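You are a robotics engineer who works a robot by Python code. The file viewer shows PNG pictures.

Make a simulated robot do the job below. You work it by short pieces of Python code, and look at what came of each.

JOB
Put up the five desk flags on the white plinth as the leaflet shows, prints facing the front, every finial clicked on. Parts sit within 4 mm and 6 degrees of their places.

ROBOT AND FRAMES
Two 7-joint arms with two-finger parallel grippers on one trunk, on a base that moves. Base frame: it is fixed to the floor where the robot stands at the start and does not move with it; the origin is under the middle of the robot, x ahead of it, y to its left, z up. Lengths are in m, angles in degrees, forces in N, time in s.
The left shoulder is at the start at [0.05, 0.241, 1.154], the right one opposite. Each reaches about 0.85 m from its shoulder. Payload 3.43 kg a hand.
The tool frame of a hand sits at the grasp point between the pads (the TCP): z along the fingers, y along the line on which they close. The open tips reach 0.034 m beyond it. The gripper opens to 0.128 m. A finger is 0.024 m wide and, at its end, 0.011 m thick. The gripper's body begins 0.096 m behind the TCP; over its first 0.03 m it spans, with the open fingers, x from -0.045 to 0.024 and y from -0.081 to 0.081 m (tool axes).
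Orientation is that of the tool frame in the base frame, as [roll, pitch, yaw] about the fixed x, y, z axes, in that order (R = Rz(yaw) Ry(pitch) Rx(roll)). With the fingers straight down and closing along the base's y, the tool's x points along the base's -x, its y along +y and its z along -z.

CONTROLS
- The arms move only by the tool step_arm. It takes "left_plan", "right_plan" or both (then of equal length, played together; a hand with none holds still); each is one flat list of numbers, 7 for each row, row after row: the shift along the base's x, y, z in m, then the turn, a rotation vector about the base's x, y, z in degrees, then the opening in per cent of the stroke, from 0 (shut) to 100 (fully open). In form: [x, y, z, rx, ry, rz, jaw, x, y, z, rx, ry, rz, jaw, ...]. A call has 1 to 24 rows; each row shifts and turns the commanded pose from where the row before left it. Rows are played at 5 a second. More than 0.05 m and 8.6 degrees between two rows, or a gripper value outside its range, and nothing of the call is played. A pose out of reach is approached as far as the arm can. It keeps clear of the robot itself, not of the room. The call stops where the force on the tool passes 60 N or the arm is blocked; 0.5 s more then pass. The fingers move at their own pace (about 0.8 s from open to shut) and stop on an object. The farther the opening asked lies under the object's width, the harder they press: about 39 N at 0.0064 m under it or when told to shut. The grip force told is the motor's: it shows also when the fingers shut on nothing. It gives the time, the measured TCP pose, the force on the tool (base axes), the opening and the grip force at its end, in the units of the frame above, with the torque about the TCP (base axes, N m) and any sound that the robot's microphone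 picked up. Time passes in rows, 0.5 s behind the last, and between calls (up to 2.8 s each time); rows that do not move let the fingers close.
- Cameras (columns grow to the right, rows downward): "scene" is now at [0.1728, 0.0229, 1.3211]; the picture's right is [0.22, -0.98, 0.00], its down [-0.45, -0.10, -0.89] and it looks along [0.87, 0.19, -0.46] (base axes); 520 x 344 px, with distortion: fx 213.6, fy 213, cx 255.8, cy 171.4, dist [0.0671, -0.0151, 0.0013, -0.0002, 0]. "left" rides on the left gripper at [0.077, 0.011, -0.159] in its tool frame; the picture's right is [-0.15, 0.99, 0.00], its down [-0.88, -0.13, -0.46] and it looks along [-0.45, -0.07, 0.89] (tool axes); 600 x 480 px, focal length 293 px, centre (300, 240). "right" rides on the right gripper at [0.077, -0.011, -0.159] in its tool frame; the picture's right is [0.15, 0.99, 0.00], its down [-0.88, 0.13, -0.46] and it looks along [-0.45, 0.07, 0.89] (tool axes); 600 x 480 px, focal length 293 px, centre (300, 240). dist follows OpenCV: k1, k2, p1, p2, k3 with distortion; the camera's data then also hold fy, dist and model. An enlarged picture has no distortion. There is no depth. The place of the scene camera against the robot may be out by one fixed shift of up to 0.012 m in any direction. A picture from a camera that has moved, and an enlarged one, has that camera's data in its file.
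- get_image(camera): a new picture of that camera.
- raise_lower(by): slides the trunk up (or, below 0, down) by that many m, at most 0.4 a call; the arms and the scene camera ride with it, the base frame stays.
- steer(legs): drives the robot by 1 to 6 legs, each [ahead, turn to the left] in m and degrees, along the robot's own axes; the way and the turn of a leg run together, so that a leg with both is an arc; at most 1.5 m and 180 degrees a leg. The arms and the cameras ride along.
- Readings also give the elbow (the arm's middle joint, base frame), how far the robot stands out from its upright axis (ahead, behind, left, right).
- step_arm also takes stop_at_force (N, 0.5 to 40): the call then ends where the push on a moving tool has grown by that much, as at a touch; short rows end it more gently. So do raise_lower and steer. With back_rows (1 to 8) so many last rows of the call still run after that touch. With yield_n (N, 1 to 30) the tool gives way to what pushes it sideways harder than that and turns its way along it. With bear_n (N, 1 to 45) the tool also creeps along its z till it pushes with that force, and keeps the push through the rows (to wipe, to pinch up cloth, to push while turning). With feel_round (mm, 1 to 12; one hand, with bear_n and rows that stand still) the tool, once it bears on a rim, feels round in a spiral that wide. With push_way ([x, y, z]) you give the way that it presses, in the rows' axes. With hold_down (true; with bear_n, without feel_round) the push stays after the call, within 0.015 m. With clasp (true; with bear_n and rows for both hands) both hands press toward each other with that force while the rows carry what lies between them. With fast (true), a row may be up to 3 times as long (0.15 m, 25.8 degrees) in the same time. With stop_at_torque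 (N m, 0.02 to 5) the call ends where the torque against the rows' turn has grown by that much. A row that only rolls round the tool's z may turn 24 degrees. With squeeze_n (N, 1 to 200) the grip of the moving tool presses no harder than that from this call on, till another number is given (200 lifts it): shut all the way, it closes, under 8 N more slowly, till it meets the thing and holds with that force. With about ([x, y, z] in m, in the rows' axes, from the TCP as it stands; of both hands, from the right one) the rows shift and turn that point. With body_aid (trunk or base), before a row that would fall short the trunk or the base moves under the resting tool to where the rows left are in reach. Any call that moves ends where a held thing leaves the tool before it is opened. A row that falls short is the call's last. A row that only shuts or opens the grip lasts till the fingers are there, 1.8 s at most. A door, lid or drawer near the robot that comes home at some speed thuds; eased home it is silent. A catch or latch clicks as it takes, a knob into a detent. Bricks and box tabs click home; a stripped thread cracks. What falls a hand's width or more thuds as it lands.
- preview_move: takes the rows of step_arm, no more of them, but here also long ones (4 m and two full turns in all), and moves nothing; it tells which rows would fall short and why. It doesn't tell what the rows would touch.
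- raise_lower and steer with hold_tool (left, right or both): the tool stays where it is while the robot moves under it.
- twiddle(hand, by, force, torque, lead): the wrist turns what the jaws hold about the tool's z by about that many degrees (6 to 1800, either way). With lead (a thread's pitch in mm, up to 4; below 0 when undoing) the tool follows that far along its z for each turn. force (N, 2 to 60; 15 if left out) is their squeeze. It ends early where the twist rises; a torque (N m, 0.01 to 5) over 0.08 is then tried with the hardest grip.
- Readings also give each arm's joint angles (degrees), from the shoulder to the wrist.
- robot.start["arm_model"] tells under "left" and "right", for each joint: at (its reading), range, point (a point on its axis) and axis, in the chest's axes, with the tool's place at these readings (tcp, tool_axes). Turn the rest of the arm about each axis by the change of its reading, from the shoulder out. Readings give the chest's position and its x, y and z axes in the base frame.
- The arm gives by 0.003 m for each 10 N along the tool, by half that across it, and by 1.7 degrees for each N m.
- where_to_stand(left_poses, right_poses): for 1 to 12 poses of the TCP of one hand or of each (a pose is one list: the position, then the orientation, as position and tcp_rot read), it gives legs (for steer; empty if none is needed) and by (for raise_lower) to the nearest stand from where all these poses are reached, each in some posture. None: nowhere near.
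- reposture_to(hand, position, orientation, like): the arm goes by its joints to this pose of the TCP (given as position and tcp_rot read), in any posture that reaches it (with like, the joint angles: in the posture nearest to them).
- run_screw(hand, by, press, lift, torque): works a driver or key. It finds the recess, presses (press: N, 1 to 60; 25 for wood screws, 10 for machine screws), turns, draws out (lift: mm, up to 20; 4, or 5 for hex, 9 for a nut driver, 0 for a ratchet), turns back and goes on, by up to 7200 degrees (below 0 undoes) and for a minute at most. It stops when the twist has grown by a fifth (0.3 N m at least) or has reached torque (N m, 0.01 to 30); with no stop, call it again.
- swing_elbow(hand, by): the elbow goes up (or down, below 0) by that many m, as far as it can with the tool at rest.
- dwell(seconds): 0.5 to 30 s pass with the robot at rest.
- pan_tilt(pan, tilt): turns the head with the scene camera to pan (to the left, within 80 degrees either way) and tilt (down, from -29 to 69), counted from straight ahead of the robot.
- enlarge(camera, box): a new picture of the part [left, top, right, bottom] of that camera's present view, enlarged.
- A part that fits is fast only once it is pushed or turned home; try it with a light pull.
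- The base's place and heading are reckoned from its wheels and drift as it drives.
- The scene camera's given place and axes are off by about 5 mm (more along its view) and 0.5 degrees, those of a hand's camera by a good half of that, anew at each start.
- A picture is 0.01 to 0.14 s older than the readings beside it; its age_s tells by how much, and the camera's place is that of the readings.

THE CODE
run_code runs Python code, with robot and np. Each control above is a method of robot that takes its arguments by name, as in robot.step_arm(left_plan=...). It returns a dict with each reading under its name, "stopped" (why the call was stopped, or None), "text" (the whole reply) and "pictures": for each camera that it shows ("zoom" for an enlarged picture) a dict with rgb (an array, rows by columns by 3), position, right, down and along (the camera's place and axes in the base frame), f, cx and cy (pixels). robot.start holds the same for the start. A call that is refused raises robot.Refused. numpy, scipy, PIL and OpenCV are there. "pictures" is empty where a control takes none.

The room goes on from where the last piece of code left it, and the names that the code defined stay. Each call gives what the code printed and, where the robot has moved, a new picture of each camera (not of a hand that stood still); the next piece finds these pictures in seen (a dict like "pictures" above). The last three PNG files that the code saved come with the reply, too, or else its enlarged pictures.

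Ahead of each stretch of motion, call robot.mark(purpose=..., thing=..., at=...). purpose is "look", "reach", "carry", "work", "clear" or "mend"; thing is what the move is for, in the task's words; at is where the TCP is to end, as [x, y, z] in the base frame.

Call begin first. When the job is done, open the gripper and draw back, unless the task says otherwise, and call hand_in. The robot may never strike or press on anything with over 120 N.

Request:
begin()

```text
The code runs in /workdir/runs/start0.
t: 0.0
left_position: [0.3266, 0.2945, 1.0844]
left_tcp_rot: [-180.0, -0.1, -179.9]
left_ft_force: [0.2, 0.3, 0.7]
left_ft_torque: [-0.01, -0.01, 0.02]
left_grip_width: 0.1277
left_finger_force: 0.1
left_joint angles: [-17.8, 119.1, 41.1, 122.7, -55.9, 91.0, -132.1]
left_elbow: [0.1143, 0.5064, 1.3042]
right_position: [0.3871, -0.4192, 1.0004]
right_tcp_rot: [-180.0, -0.1, 180.0]
right_ft_force: [-0.7, -0.4, 0.0]
right_ft_torque: [-0.03, 0.02, 0.04]
right_grip_width: 0.1281
right_finger_force: 0.1
right_joint angles: [-15.4, 117.3, 12.8, 108.2, 114.0, -78.3, 22.5]
right_elbow: [0.1086, -0.5135, 1.2876]
trunk travel left (down, up): [-0.325, 0.076]
robot x, y, heading: [-0.0015, 0.0004, 0.1]
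stands out: [0.432, 0.28, 0.578, 0.586]
chest position: [-0.0002, -0.001, 1.1532]
chest axes: [[1.0, 0.0, 0.0], [0.0, 1.0, 0.0], [0.0, 0.0, 1.0]]
head pan, tilt: [12.6, 27.3]
at 0 s; pictures: scene, right, left
```

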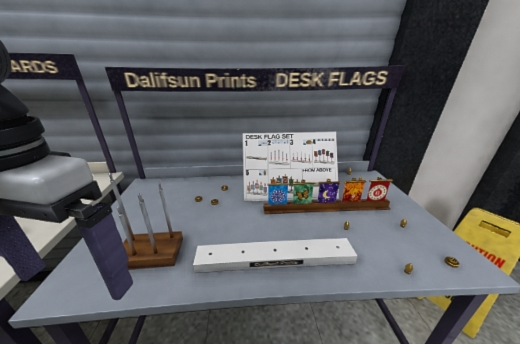

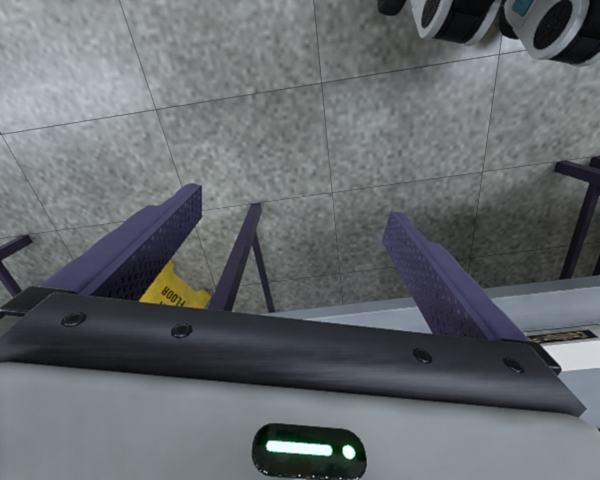

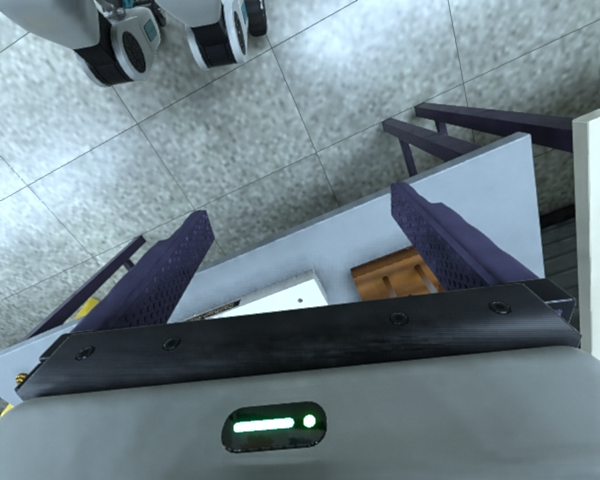

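```python
from PIL import Image
import cv2
print(robot.start.keys())
print({k:v for k,v in robot.start['pictures']['scene'].items() if k!='rgb'})
def zoom(cam,box,name=None):
    r=robot.enlarge(camera=cam,box=box)
    p=r['pictures']['zoom']
    if name: Image.fromarray(p['rgb']).save(name)
    return p
z1=zoom('scene',[235,125,345,205],'z1.png')
print(z1['rgb'].shape,{k:v for k,v in z1.items() if k!='rgb'})
z2=zoom('scene',[255,165,400,225],'z2.png')
z3=zoom('scene',[95,170,245,290],'z3.png')
```

```text
dict_keys(['stopped', 'text', 't', 'left_position', 'left_tcp_rot', 'left_ft_force', 'left_ft_torque', 'left_grip_width', 'left_finger_force', 'left_joint angles', 'left_elbow', 'right_position', 'right_tcp_rot', 'right_ft_force', 'right_ft_torque', 'right_grip_width', 'right_finger_force', 'right_joint angles', 'right_elbow', 'trunk travel left (down, up)', 'robot x, y, heading', 'stands out', 'chest position', 'chest axes', 'head pan, tilt', 'pictures', 'arm_model'])
{'position': array([0.1728, 0.0229, 1.3211]), 'right': array([ 0.2177, -0.976 ,  0.    ]), 'down': array([-0.4483, -0.1   , -0.8882]), 'along': array([ 0.8669,  0.1934, -0.4594]), 'f': 213.6, 'cx': 255.8, 'cy': 171.4, 'fy': 213.0, 'dist': array([ 0.0671, -0.0151,  0.0013, -0.0002,  0.    ]), 'model': 'radial', 'age_s': 0.018}
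(347, 520, 3) {'position': array([0.1728, 0.0229, 1.3211]), 'right': array([ 0.2177, -0.976 ,  0.    ]), 'down': array([-0.4483, -0.1   , -0.8882]), 'along': array([ 0.8669,  0.1934, -0.4594]), 'f': 925.1, 'cx': 113.8, 'cy': 200.9, 'age_s': 0.018}
at 0 s; pictures: z1.png, z2.png, z3.png
```

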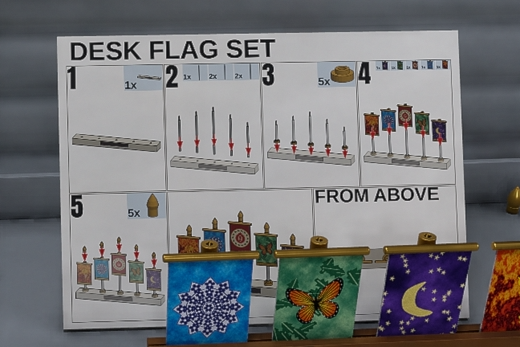

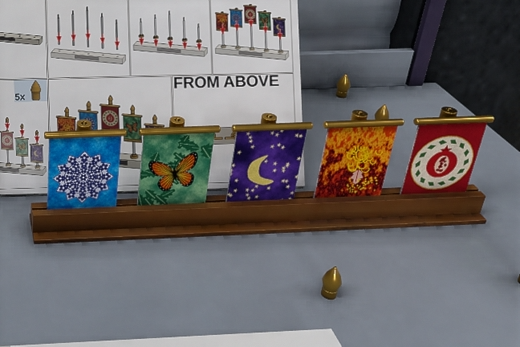

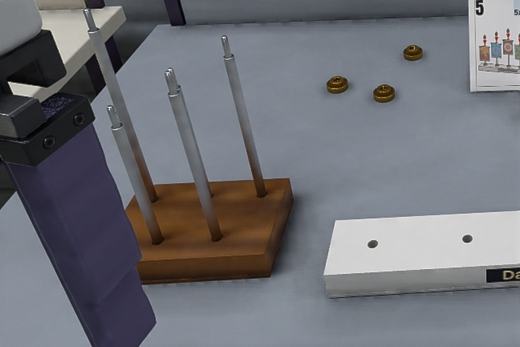

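```python
def zs(cam,box,name,scale=2):
    p=zoom(cam,box)
    im=Image.fromarray(p['rgb']); im=im.resize((im.width*scale,im.height*scale),Image.LANCZOS); im.save(name)
    return p
a=zs('scene',[240,135,295,172],'z1.png')
b=zs('scene',[285,135,340,172],'z2.png')
c=zs('scene',[240,165,300,205],'z3.png')
print(a['f'],a['rgb'].shape)
```

```text
1998.2 (347, 520, 3)
at 0 s; pictures: z1.png, z2.png, z3.png
```

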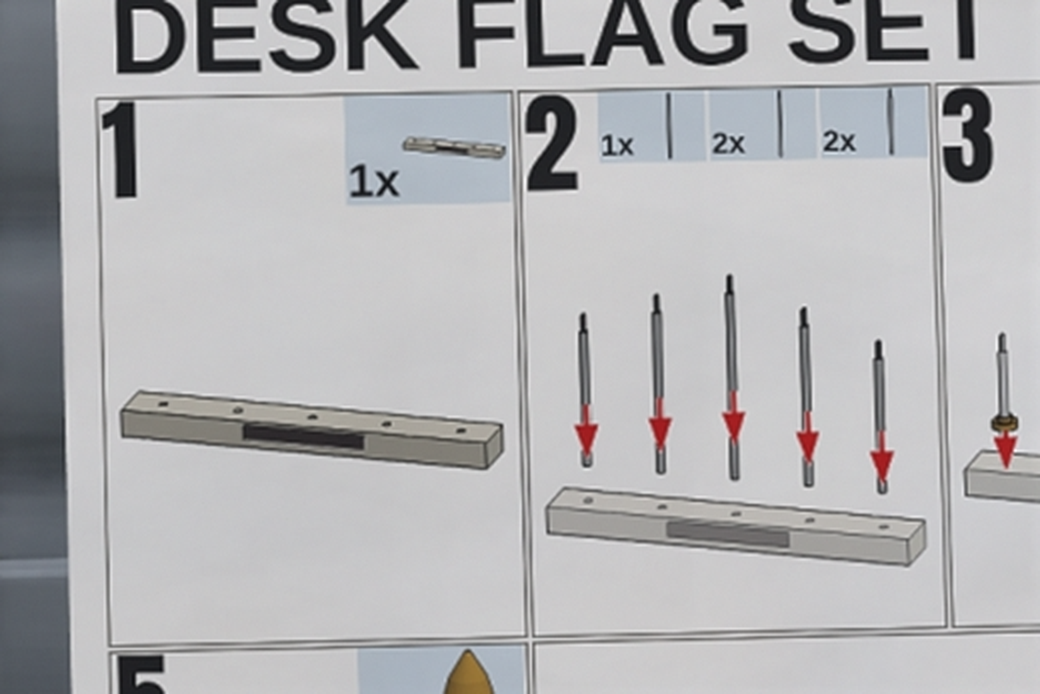

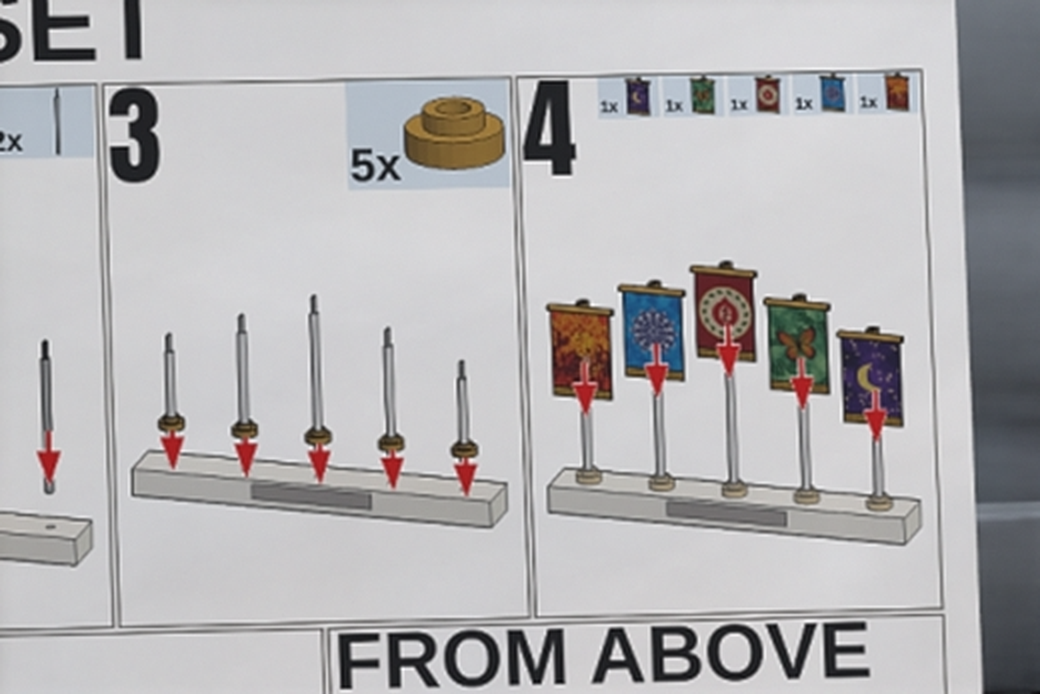

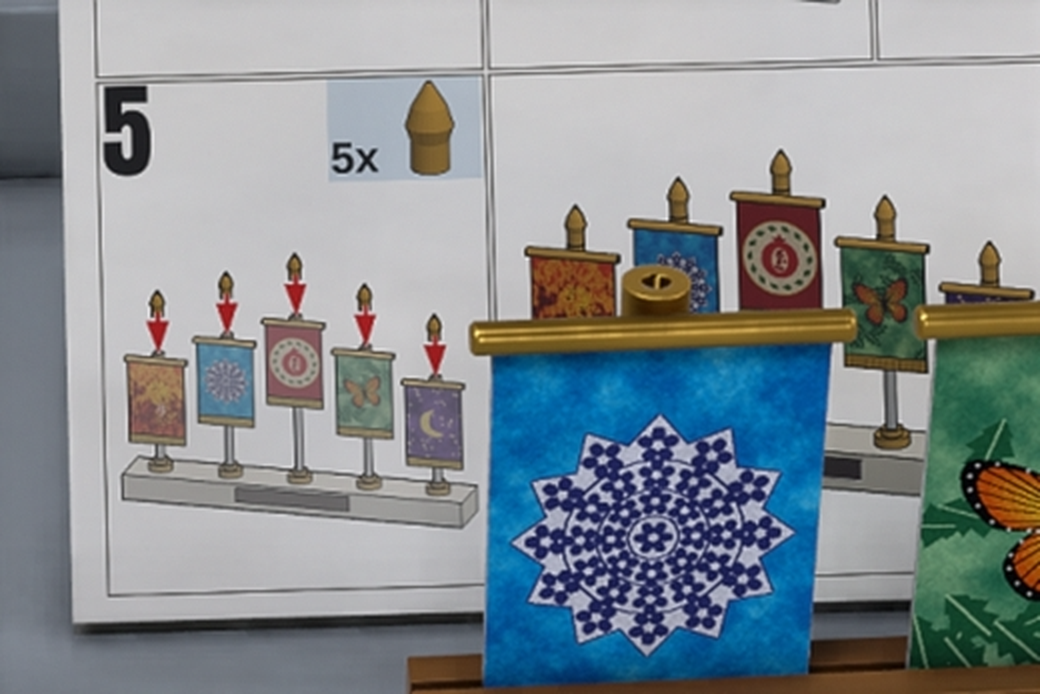

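```python
a=zs('scene',[380,200,490,290],'z1.png')
b=zs('scene',[300,160,400,225],'z2.png')
c=zs('scene',[185,225,365,290],'z3.png')
```

```text
at 0 s; pictures: z1.png, z2.png, z3.png
```

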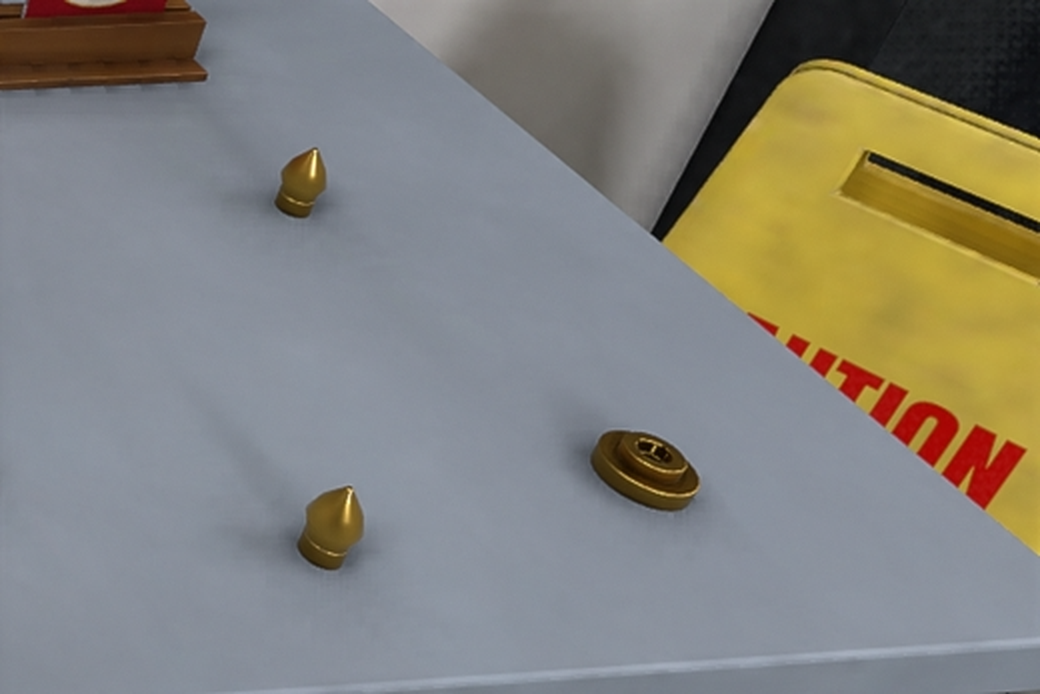

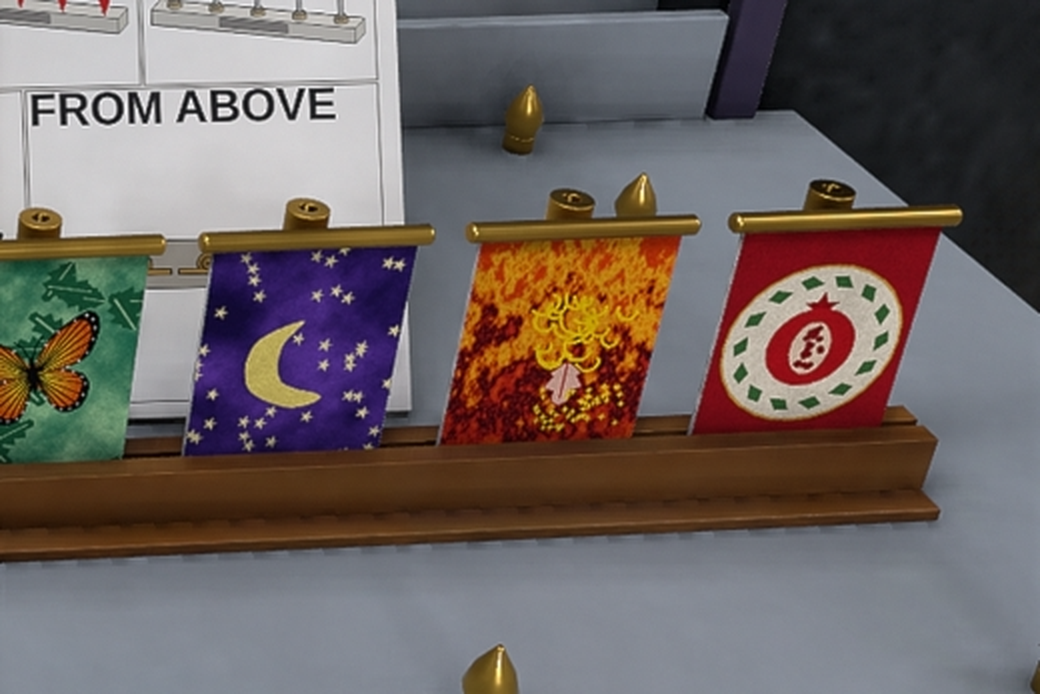

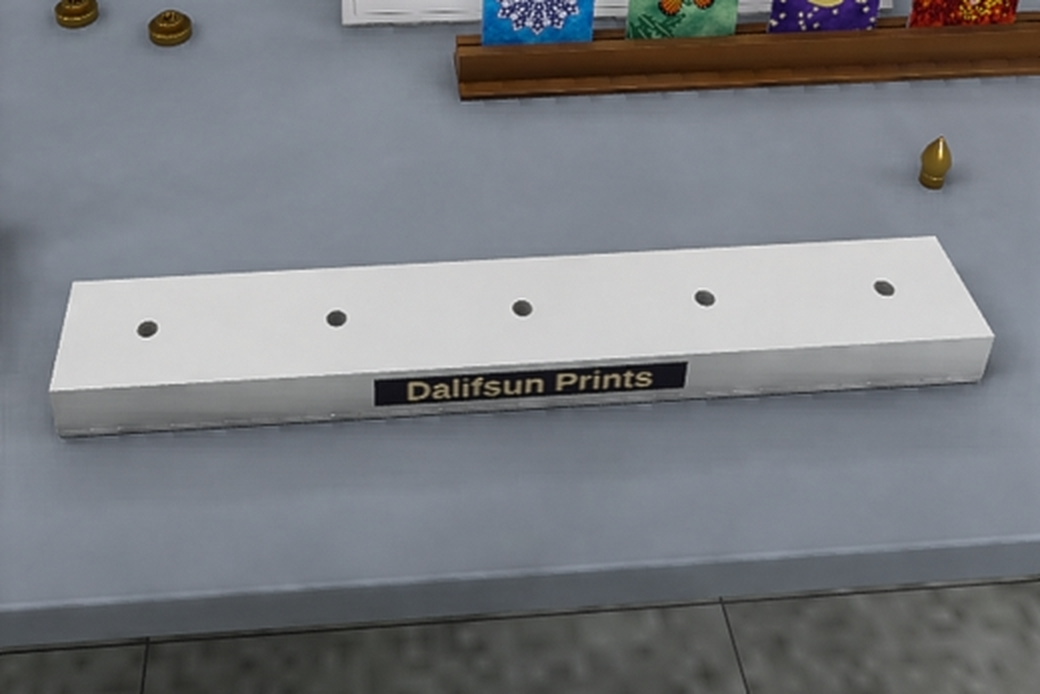

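```python
a=zs('scene',[100,175,200,275],'z1.png')
b=zs('scene',[180,175,245,215],'z2.png')
c=zs('scene',[0,0,520,344],'z3.png',3)
print(robot.start['arm_model'])
print(robot.start['text'])
```

```text
{'left': {'at': [-17.82, 119.09, 41.14, 122.67, -55.92, 90.96, -132.12], 'range': [[-66.0, 170.0], [-23.0, 147.0], [-147.0, 147.0], [2.0, 144.0], [-164.0, 164.0], [-115.0, 115.0], [-172.0, 172.0]], 'point': [[0.05, 0.1767, 0.0], [0.05, 0.2411, 0.0], [0.0638, 0.3224, 0.043], [0.114, 0.5057, 0.1498], [0.1906, 0.4458, 0.1626], [0.3275, 0.2946, 0.1661], [0.3276, 0.2946, 0.1111]], 'axis': [[0.0, -1.0, 0.0], [0.952, 0.0, -0.306], [-0.1488, -0.8739, -0.4628], [0.4249, 0.3661, -0.8279], [-0.6714, 0.7409, -0.017], [0.741, 0.6715, 0.0004], [-0.0004, -0.0001, 1.0]], 'slides': [False, False, False, False, False, False, False], 'tcp': [0.3276, 0.2947, -0.0699], 'tool_axes': [[-1.0, -0.0011, -0.0004], [-0.0011, 1.0, 0.0001], [0.0004, 0.0001, -1.0]]}, 'right': {'at': [-15.36, 117.26, 12.81, 108.24, 113.98, -78.28, 22.52], 'range': [[-66.0, 170.0], [-23.0, 147.0], [-147.0, 147.0], [2.0, 144.0], [-164.0, 164.0], [-115.0, 115.0], [-172.0, 172.0]], 'point': [[0.05, -0.1768, 0.0], [0.05, -0.2412, 0.0], [0.0613, -0.3238, 0.0411], [0.1075, -0.5147, 0.1356], [0.2028, -0.495, 0.124], [0.3874, -0.4185, 0.0826], [0.3874, -0.4185, 0.0276]], 'axis': [[0.0, -1.0, 0.0], [-0.9643, 0.0, 0.2649], [0.1213, -0.8889, 0.4417], [0.0158, 0.4466, 0.8946], [0.9046, 0.3748, -0.2031], [0.3828, -0.9238, 0.0001], [0.0001, -0.0001, -1.0]], 'slides': [False, False, False, False, False, False, False], 'tcp': [0.3874, -0.4185, -0.1534], 'tool_axes': [[-1.0, 0.0002, -0.0001], [0.0002, 1.0, -0.0001], [0.0001, -0.0001, -1.0]]}}
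t: 0.0
left_position: [0.3266, 0.2945, 1.0844]
left_tcp_rot: [-180.0, -0.1, -179.9]
left_ft_force: [0.2, 0.3, 0.7]
left_ft_torque: [-0.01, -0.01, 0.02]
left_grip_width: 0.1277
left_finger_force: 0.1
left_joint angles: [-17.8, 119.1, 41.1, 122.7, -55.9, 91.0, -132.1]
left_elbow: [0.1143, 0.5064, 1.3042]
right_position: [0.3871, -0.4192, 1.0004]
right_tcp_rot: [-180.0, -0.1, 180.0]
right_ft_force: [-0.7, -0.4, 0.0]
right_ft_torque: [-0.03, 0.02, 0.04]
right_grip_width: 0.1281
right_finger_force: 0.1
right_joint angles: [-15.4, 117.3, 12.8, 108.2, 114.0, -78.3, 22.5]
right_elbow: [0.1086, -0.5135, 1.2876]
trunk travel left (down, up): [-0.325, 0.076]
robot x, y, heading: [-0.0015, 0.0004, 0.1]
stands out: [0.432, 0.28, 0.578, 0.586]
chest position: [-0.0002, -0.001, 1.1532]
chest axes: [[1.0, 0.0, 0.0], [0.0, 1.0, 0.0], [0.0, 0.0, 1.0]]
head pan, tilt: [12.6, 27.3]
at 0 s; pictures: z1.png, z2.png, z3.png
```

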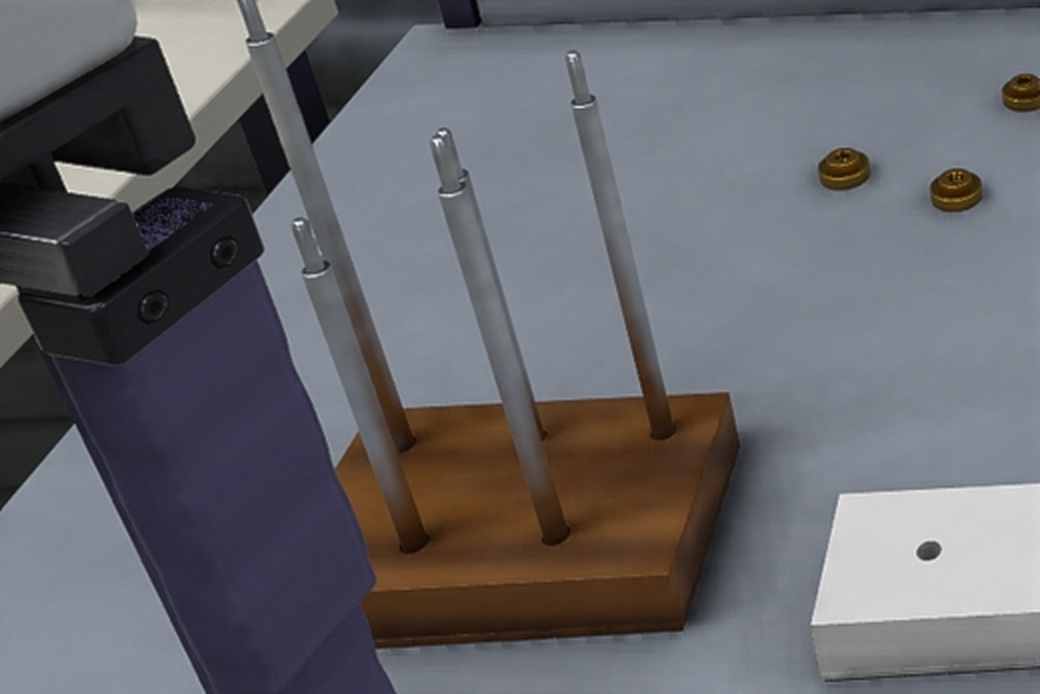

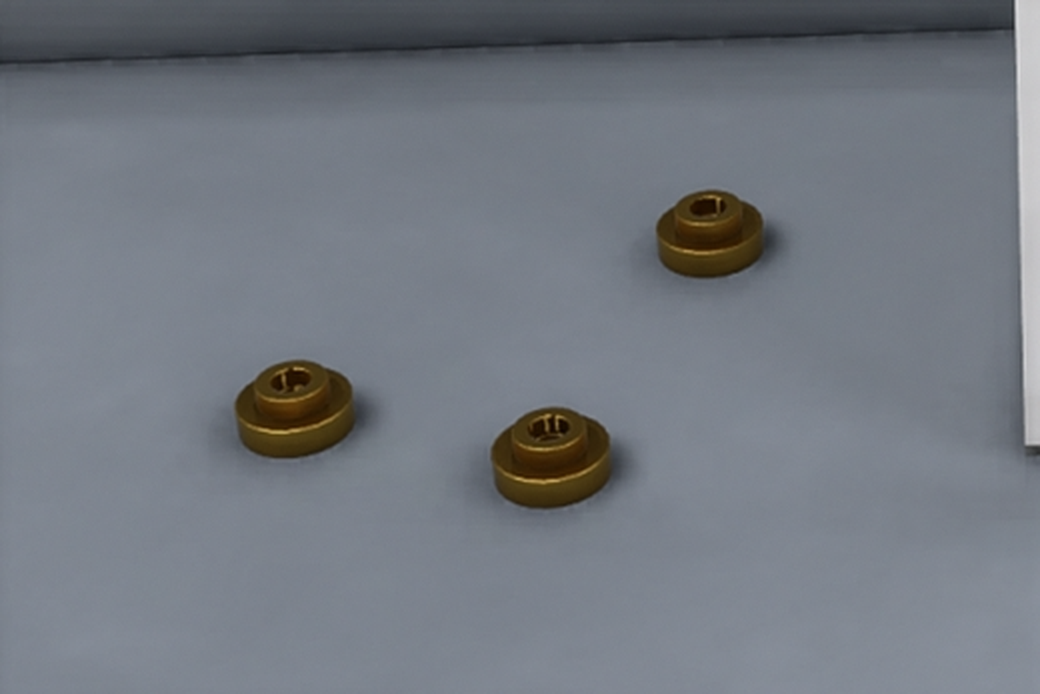

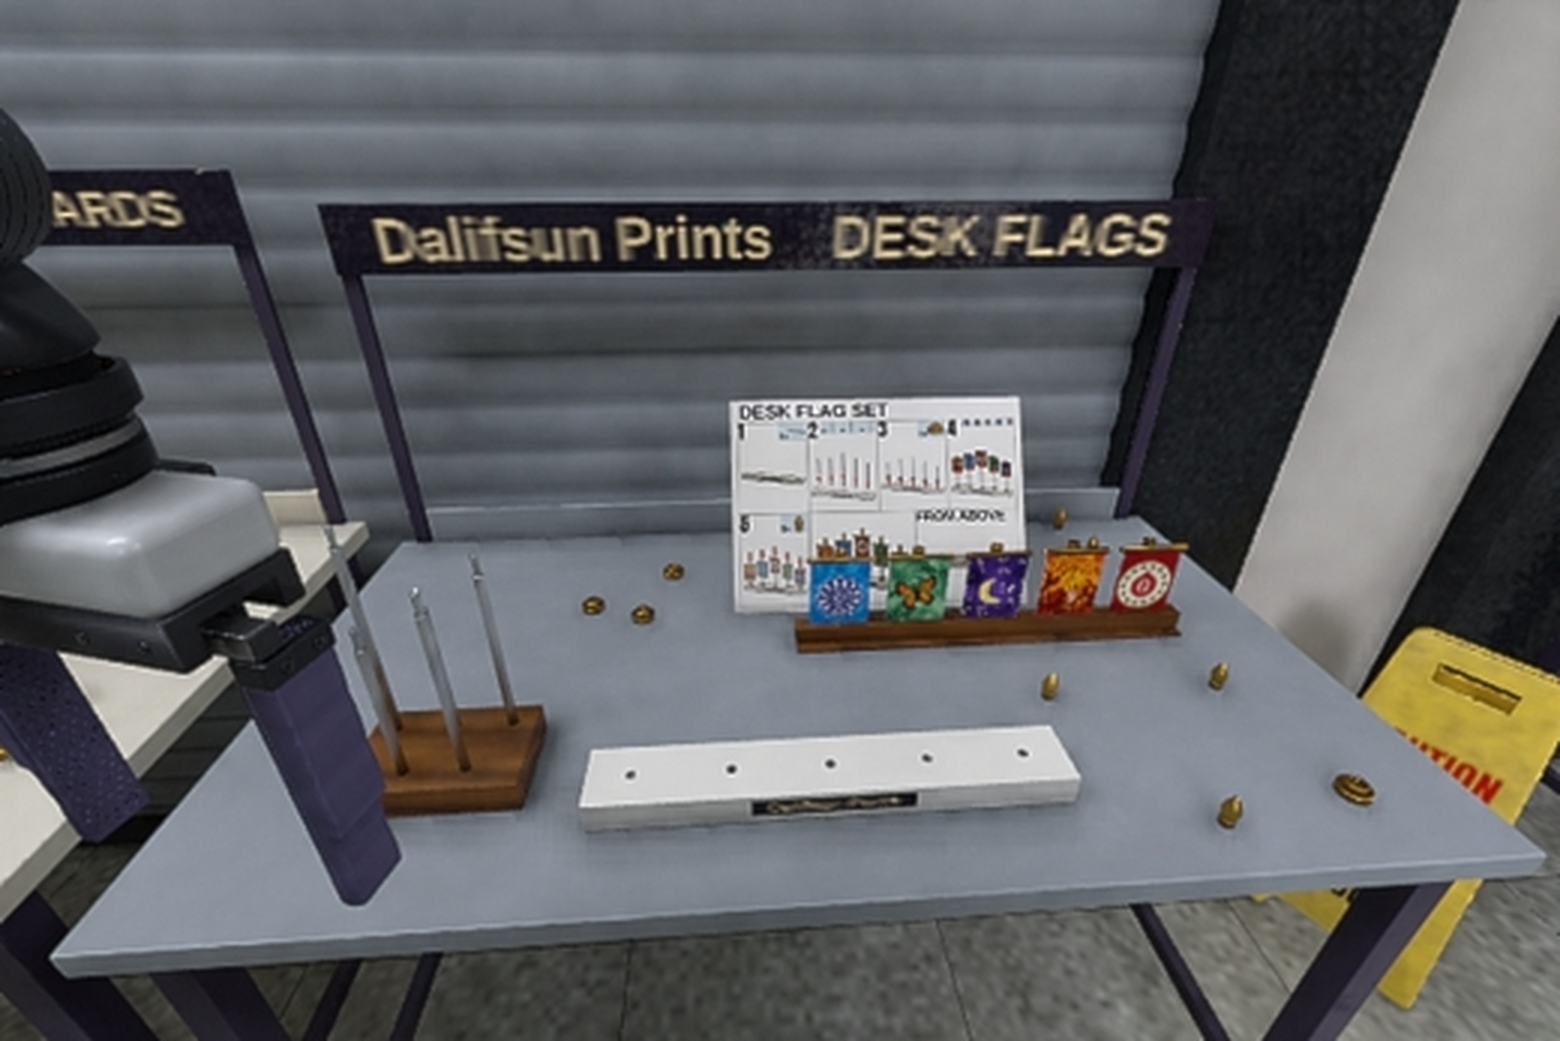

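```python
from scipy.spatial.transform import Rotation as Rot
from scipy.optimize import least_squares
import pickle, copy
np.set_printoptions(precision=4,suppress=True,linewidth=160)
def ray(p,u,v):
    if 'dist' in p and p.get('dist') is not None:
        K=np.array([[p['f'],0,p['cx']],[0,p.get('fy',p['f']),p['cy']],[0,0,1]])
        x,y=cv2.undistortPoints(np.array([[[u,v]]],float),K,np.array(p['dist']))[0,0]
    else:
        x=(u-p['cx'])/p['f']; y=(v-p['cy'])/p['f']
    d=np.array(p['along'])+x*np.array(p['right'])+y*np.array(p['down'])
    return np.array(p['position']),d/np.linalg.norm(d)
def proj(p,X):
    d=np.array(X)-p['position']
    x=d@p['right']/(d@p['along']); y=d@p['down']/(d@p['along'])
    if 'dist' in p and p.get('dist') is not None:
        k1,k2,p1,p2,k3=p['dist']; r2=x*x+y*y; s=1+k1*r2+k2*r2*r2+k3*r2**3
        x,y=x*s+2*p1*x*y+p2*(r2+2*x*x), y*s+p1*(r2+2*y*y)+2*p2*x*y
    return np.array([p['cx']+p['f']*x,p['cy']+p.get('fy',p['f'])*y])
def onz(p,u,v,z):
    o,d=ray(p,u,v); return o+d*(z-o[2])/d[2]
def tri(rays):
    A=np.zeros((3,3));b=np.zeros(3)
    for o,d in rays:
        M=np.eye(3)-np.outer(d,d);A+=M;b+=M@o
    X=np.linalg.solve(A,b)
    return X,[np.linalg.norm(np.cross(X-o,d)) for o,d in rays]
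S0=robot.start['pictures']
L1=zs('left',[180,230,460,330],'z1.png')
R1=zs('right',[420,260,600,400],'z2.png')
L2=zs('left',[0,300,120,420],'z3.png')
for p in (L1,R1,L2): print(p['rgb'].shape,{k:v for k,v in p.items() if k!='rgb'})
```

```text
(480, 600, 3) {'position': array([0.2516, 0.3069, 1.2426]), 'right': array([ 0.1457,  0.9893, -0.0006]), 'down': array([ 0.8803, -0.1294,  0.4565]), 'along': array([ 0.4516, -0.067 , -0.8897]), 'f': 628.5, 'cx': 257.1, 'cy': 154.3, 'age_s': 0.037}
(480, 600, 3) {'position': array([ 0.3118, -0.4297,  1.1588]), 'right': array([-0.1463,  0.9892, -0.0006]), 'down': array([0.8807, 0.1305, 0.4553]), 'along': array([ 0.4504,  0.0661, -0.8904]), 'f': 977.6, 'cx': -400.0, 'cy': -60.0, 'age_s': 0.033}
(480, 600, 3) {'position': array([0.2516, 0.3069, 1.2426]), 'right': array([ 0.1457,  0.9893, -0.0006]), 'down': array([ 0.8803, -0.1294,  0.4565]), 'along': array([ 0.4516, -0.067 , -0.8897]), 'f': 1173.1, 'cx': 1200.0, 'cy': -240.0, 'age_s': 0.037}
at 0 s; pictures: z1.png, z2.png, z3.png
```

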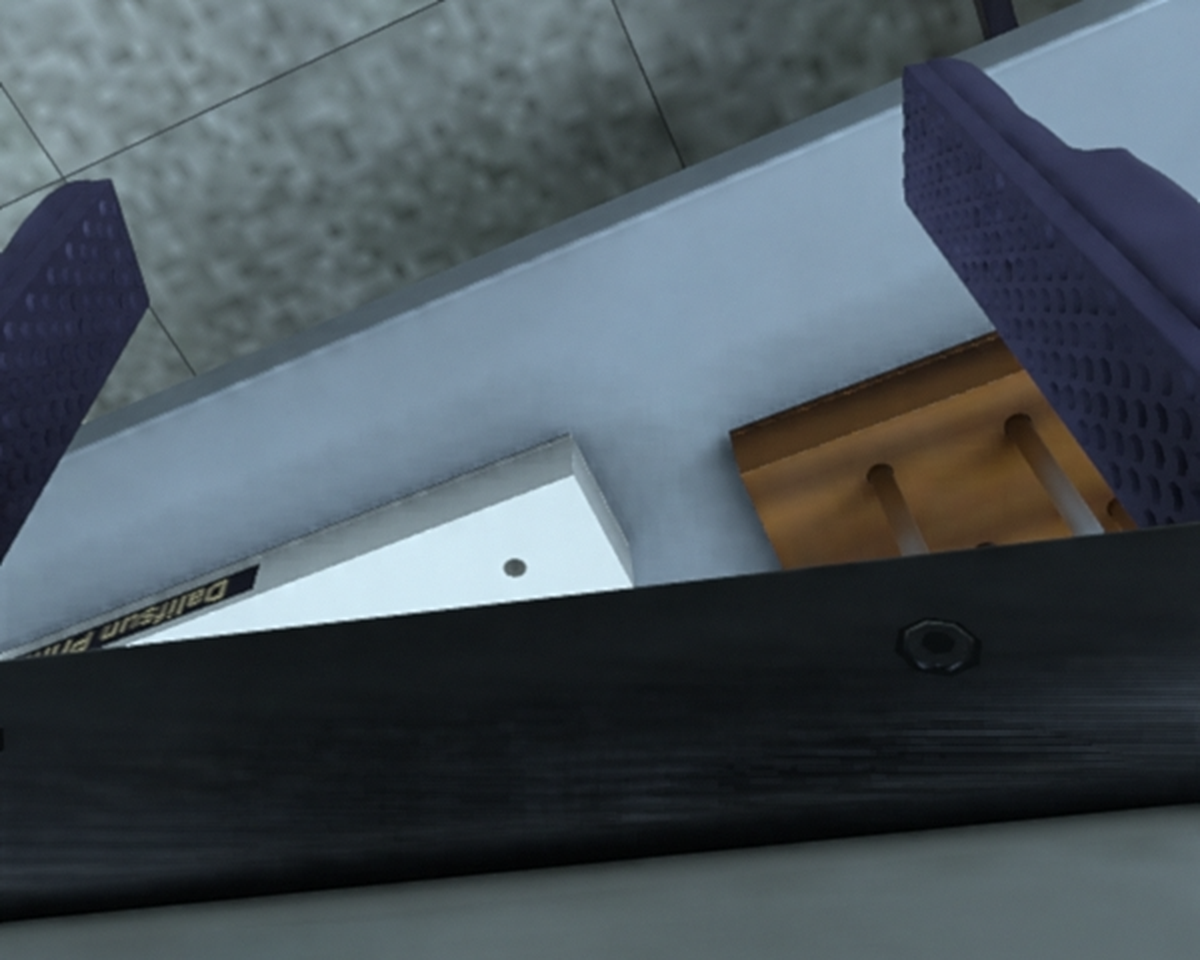

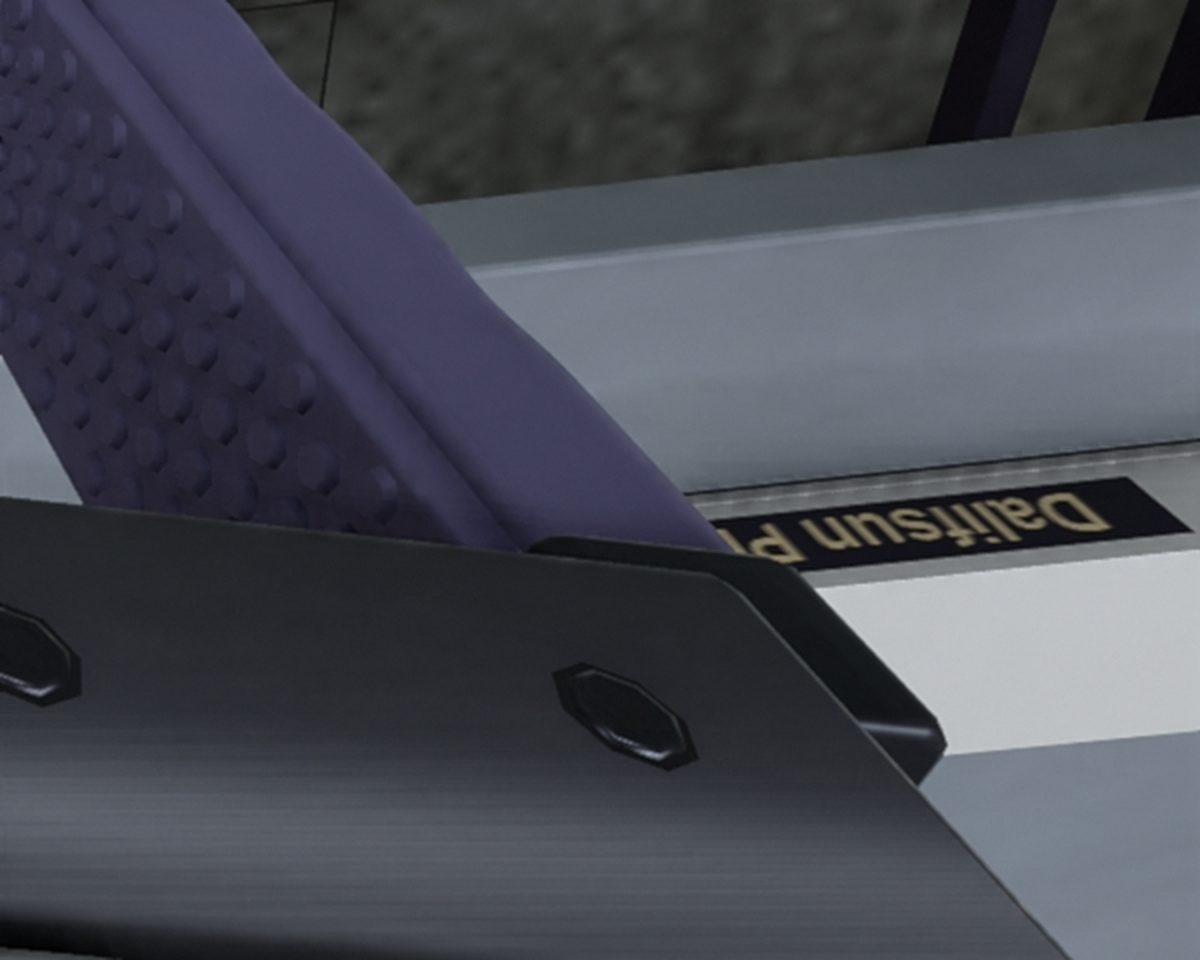

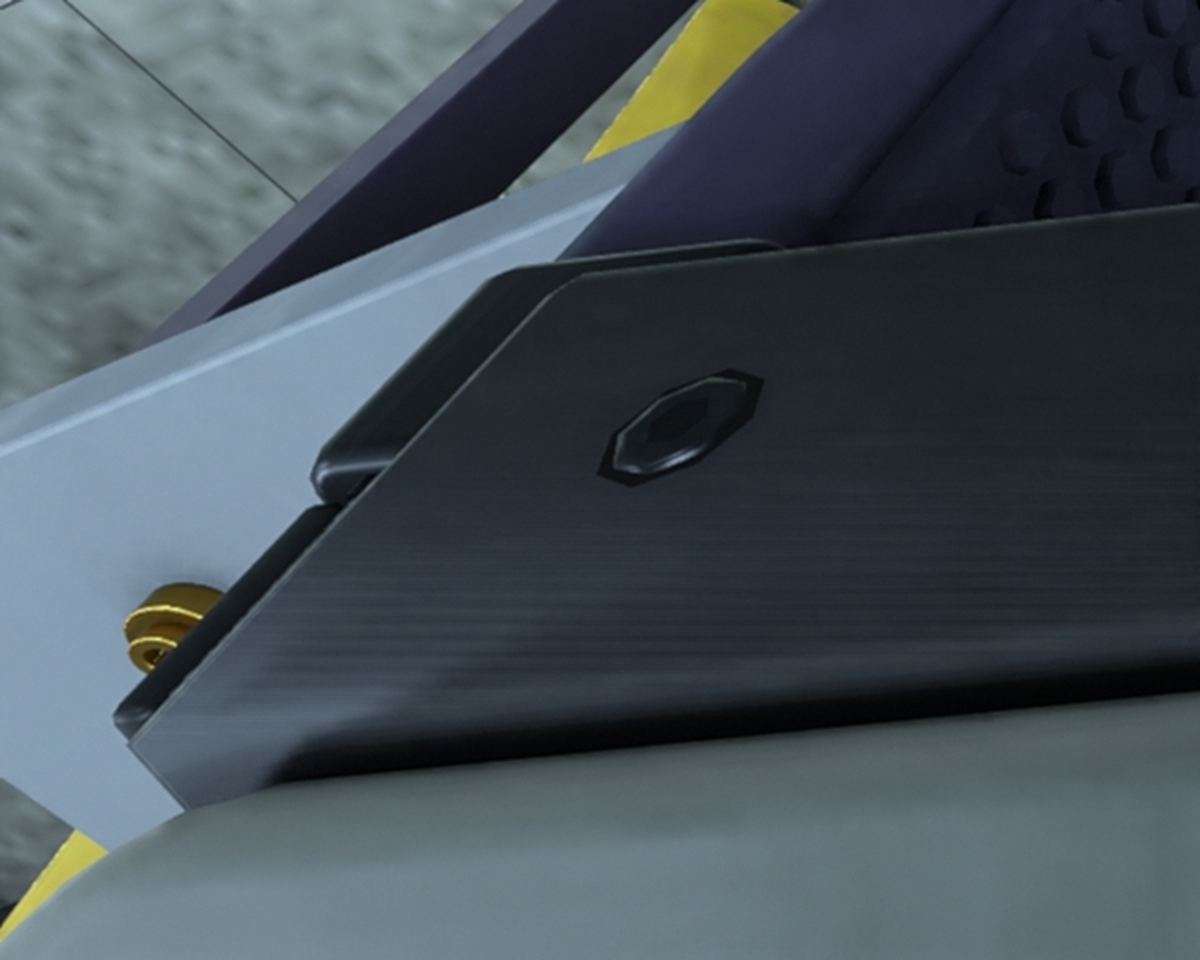

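```python
P=zoom('scene',[185,225,365,290])
B=zoom('scene',[100,175,200,275])
h=lambda p,u,v: ray(p,u/2,v/2)
print('hole1',tri([h(P,147.5,328.5),h(L1,514.5,567.5)]))
print('corner top FL',tri([h(P,50,391),h(L1,573,475)]))
print('corner bot FL',tri([h(P,60,437),h(L1,570,434)]))
print('label top left',tri([h(P,374,380),h(L1,253,588),h(R1,1192,531)]))
print('label bot left',tri([h(P,375,406),h(L1,260,564),h(R1,1128,477)]))
print('label L-R',tri([h(L1,253,588),h(R1,1192,531)]),tri([h(L1,260,564),h(R1,1128,477)]))
print('block top FR',tri([h(B,670,575),h(L1,742,473)]))
print('block bot FR',tri([h(B,683,629),h(L1,731,431)]))
print('pole hole',tri([h(B,555,535),h(L1,880,475)]))
print('pole hole',tri([h(B,414,542),h(L1,1018,425)]))
```

```text
hole1 (array([0.5956, 0.2559, 0.8061]), [np.float64(0.0025422704204114263), np.float64(0.002542270420411479)])
corner top FL (array([0.5503, 0.2872, 0.806 ]), [np.float64(0.0032469982473114145), np.float64(0.0032469982473114405)])
corner bot FL (array([0.5517, 0.2871, 0.7716]), [np.float64(0.003733923509577524), np.float64(0.003733923509577454)])
label top left (array([0.6086, 0.135 , 0.7852]), [np.float64(0.0053569549699825905), np.float64(0.0028222458765410127), np.float64(0.0033982585910454152)])
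label bot left (array([0.6085, 0.1347, 0.7666]), [np.float64(0.0056331473392241295), np.float64(0.003110324800019148), np.float64(0.003087122260693957)])
label L-R (array([0.61  , 0.1322, 0.7864]), [np.float64(0.0009821271296439522), np.float64(0.0009821271296439292)]) (array([0.6102, 0.132 , 0.7679]), [np.float64(0.00043499570207225795), np.float64(0.00043499570207228673)])
block top FR (array([0.5593, 0.3569, 0.8069]), [np.float64(0.0029562379830440234), np.float64(0.0029562379830441387)])
block bot FR (array([0.56  , 0.3574, 0.7733]), [np.float64(0.003236709624746349), np.float64(0.003236709624746295)])
pole hole (array([0.5623, 0.4117, 0.8147]), [np.float64(0.003409647749690459), np.float64(0.003409647749690676)])
pole hole (array([0.5442, 0.4657, 0.8172]), [np.float64(0.003496393365946884), np.float64(0.0034963933659469793)])
at 0 s; pictures: 017_zoom.png, 018_zoom.png
```

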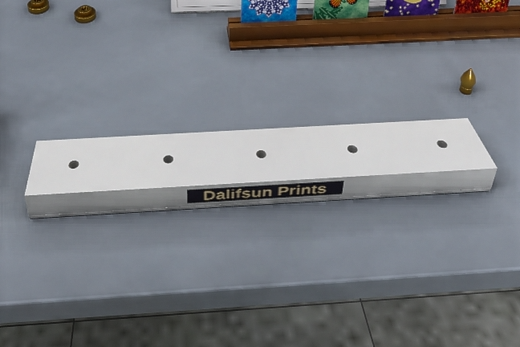

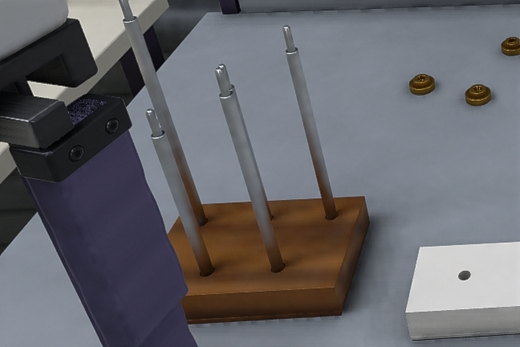

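```python
def corr(p,c):
    # c: 3 shift (camera axes), 3 rotvec (camera axes, rad)
    q=dict(p); A=np.array([p['right'],p['down'],p['along']]).T
    U,_,Vt=np.linalg.svd(A); A=U@Vt
    q['position']=np.array(p['position'])+A@c[:3]
    A2=A@Rot.from_rotvec(c[3:6]).as_matrix()
    q['right'],q['down'],q['along']=A2.T
    return q
obs={'h1':[('s',P,147.5,328.5),('l',L1,514.5,567.5)],
'c1':[('s',P,50,391),('l',L1,573,475)],
'c2':[('s',P,60,437),('l',L1,570,434)],
'l1':[('s',P,374,380),('l',L1,253,588),('r',R1,1192,531)],
'l2':[('s',P,375,406),('l',L1,260,564),('r',R1,1128,477)],
'b1':[('s',B,670,575),('l',L1,742,473)],
'b2':[('s',B,683,629),('l',L1,731,431)]}
def res(x):
    C={'s':x[:6],'l':x[6:12],'r':x[12:18]}; r=[]
    r+=list(x[:3]/0.008)+list(x[3:6]/np.radians(.4))+list(x[6:9]/.002)+list(x[9:12]/np.radians(.2))+list(x[12:15]/.002)+list(x[15:18]/np.radians(.2))
    for i,(k,o) in enumerate(obs.items()):
        X=x[18+3*i:21+3*i]
        for c,p,u,v in o: r+=list((proj(corr(p,C[c]),X)-[u/2,v/2])/0.7)
    return np.array(r)
x0=np.r_[np.zeros(18),np.concatenate([tri([h(p,u,v) for c,p,u,v in o])[0] for o in obs.values()])]
s=least_squares(res,x0,x_scale=0.001);print(s.cost);print(s.x[:18].reshape(3,6));print(s.x[18:].reshape(-1,3))
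cS=s.x[:6].copy()
F=zoom('scene',[0,0,520,344]); Fc=corr(F,cS)
zt=s.x[18:].reshape(-1,3)[2,2]
print('zt',zt)
for n,(u,v) in dict(FL=(52,960),FR=(1543,855),BL=(405,543),BR=(1140,518),col1=(594,607),col2=(643,616),col3=(674,573),col4=(1353,791),fin1=(1049,696),fin2=(1217,685),fin3=(1227,822),fin4=(1059,526),rackFL=(797,653),rackFR=(1181,635),leafL=(735,612)).items():
    print(n,onz(Fc,u/3,v/3,zt))
Pc=corr(P,cS)
for u,v in [(147.5,328.5),(336.5,318.5),(522,308),(704.5,298),(884,288),(50,391),(73,282),(935,236),(994,336)]:
    print(onz(Pc,u/2,v/2,s.x[20]))
```

```text
2.255214291809393
[[ 0.0048 -0.0006  0.0068  0.0018  0.0031 -0.0008]
 [ 0.0002  0.0001 -0.0005 -0.0002  0.0002 -0.0002]
 [ 0.0001 -0.0004  0.0001  0.0006 -0.0001 -0.0007]]
[[0.6091 0.2544 0.794 ]
 [0.5631 0.2867 0.7934]
 [0.5644 0.2866 0.7584]
 [0.61   0.1324 0.7861]
 [0.6098 0.1321 0.7675]
 [0.5742 0.359  0.7918]
 [0.5747 0.3595 0.7576]]
zt 0.7584489659895106
FL [0.3624 0.6492 0.7584]
FR [ 0.7342 -0.5952  0.7584]
BL [1.0193 0.846  0.7584]
BR [ 1.3984 -0.4114  0.7584]
col1 [0.9133 0.445  0.7584]
col2 [0.9078 0.3666 0.7584]
col3 [1.0279 0.363  0.7584]
col4 [ 0.7789 -0.4617  0.7584]
fin1 [ 0.8597 -0.1773  0.7584]
fin2 [ 0.926  -0.3839  0.7584]
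fin3 [ 0.7098 -0.3212  0.7584]
fin4 [ 1.3319 -0.26    0.7584]
rackFL [0.8739 0.1362 0.7584]
rackFR [ 1.0274 -0.3726  0.7584]
leafL [0.9461 0.2406 0.7584]
[0.6094 0.2545 0.794 ]
[0.6374 0.1596 0.794 ]
[0.6658 0.0647 0.794 ]
[ 0.694  -0.0305  0.794 ]
[ 0.7225 -0.1259  0.794 ]
[0.5625 0.2863 0.794 ]
[0.6305 0.307  0.794 ]
[ 0.7695 -0.1588  0.794 ]
[ 0.7007 -0.1783  0.794 ]
at 0 s; pictures: 019_zoom.png
```

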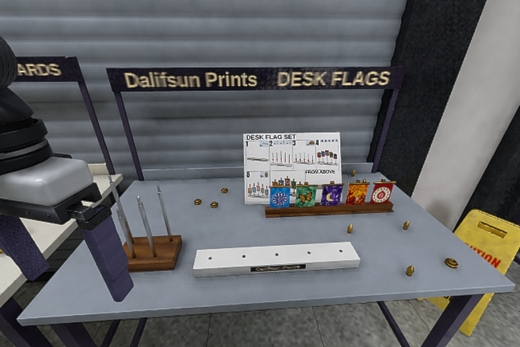

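```python
a=zs('left',[0,0,300,120],'z1.png')
b=zs('right',[360,0,600,100],'z2.png')
c=zs('scene',[335,160,385,195],'z3.png')
for u,v in [(110,85),(215,67)]: print(onz(S0['left'],u,v,0.1),onz(S0['left'],u,v,0.0))
for u,v in [(460,43),(550,62)]: print(onz(S0['right'],u,v,0.1),onz(S0['right'],u,v,0.0))
print(tri([ray(S0['left'],128,50),ray(S0['right'],428,10)]))
print(tri([ray(S0['left'],232,30),ray(S0['right'],553,30)]))
O=np.array([0.6658,0.0647,0]); th=np.radians(16.6)
U=np.array([np.cos(th),np.sin(th),0]);V=np.array([-np.sin(th),np.cos(th),0]);Z=np.array([0,0,1.])
def W(u,v,z): return O+u*U+v*V+z*Z
def T(X): d=np.array(X)-O; return np.array([d@U,d@V,d[2]])
def Rtool(yaw,tilt,roll=0):
    # yaw: heading of fingers rel. to table (deg); tilt: 0 = down, 90 = level; camera on top/far side
    R0=np.array([[1,0,0],[0,-1,0],[0,0,-1.]])
    return Rot.from_euler('z',np.degrees(th)+yaw,degrees=True).as_matrix()@Rot.from_euler('y',-tilt,degrees=True).as_matrix()@R0@Rot.from_euler('z',roll,degrees=True).as_matrix()
def rpy(R): return list(Rot.from_matrix(R).as_euler('xyz',degrees=True))
print(Rtool(0,45))
for t in (0,45,70):
    r=robot.where_to_stand(right_poses=[list(W(0.545,-0.502,0.79))+rpy(Rtool(0,t))]); print(t,r['text'])
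```

```text
[ 0.1425 -0.3394  0.1   ] [ 0.1329 -0.396   0.    ]
[0.1433 0.0334 0.1   ] [0.1338 0.0095 0.    ]
[0.1163 0.0287 0.1   ] [0.0978 0.072  0.    ]
[0.1224 0.3233 0.1   ] [0.1045 0.3944 0.    ]
(array([ 0.0912, -0.1506,  0.2779]), [np.float64(0.005732240862652383), np.float64(0.005732240862652432)])
(array([0.0922, 0.1503, 0.3045]), [np.float64(0.004406065905746322), np.float64(0.004406065905746285)])
[[ 0.6776  0.2857  0.6776]
 [ 0.202  -0.9583  0.202 ]
 [ 0.7071  0.     -0.7071]]
0 legs: None
by: None
45 legs: [[0.0, -33.7], [0.5408, 0.0], [0.0, 123.7]]
by: -0.2
70 legs: [[0.0, -39.8], [0.5858, 0.0], [0.0, 99.8]]
by: -0.2
at 0 s; pictures: scene, z1.png, z2.png, z3.png
```

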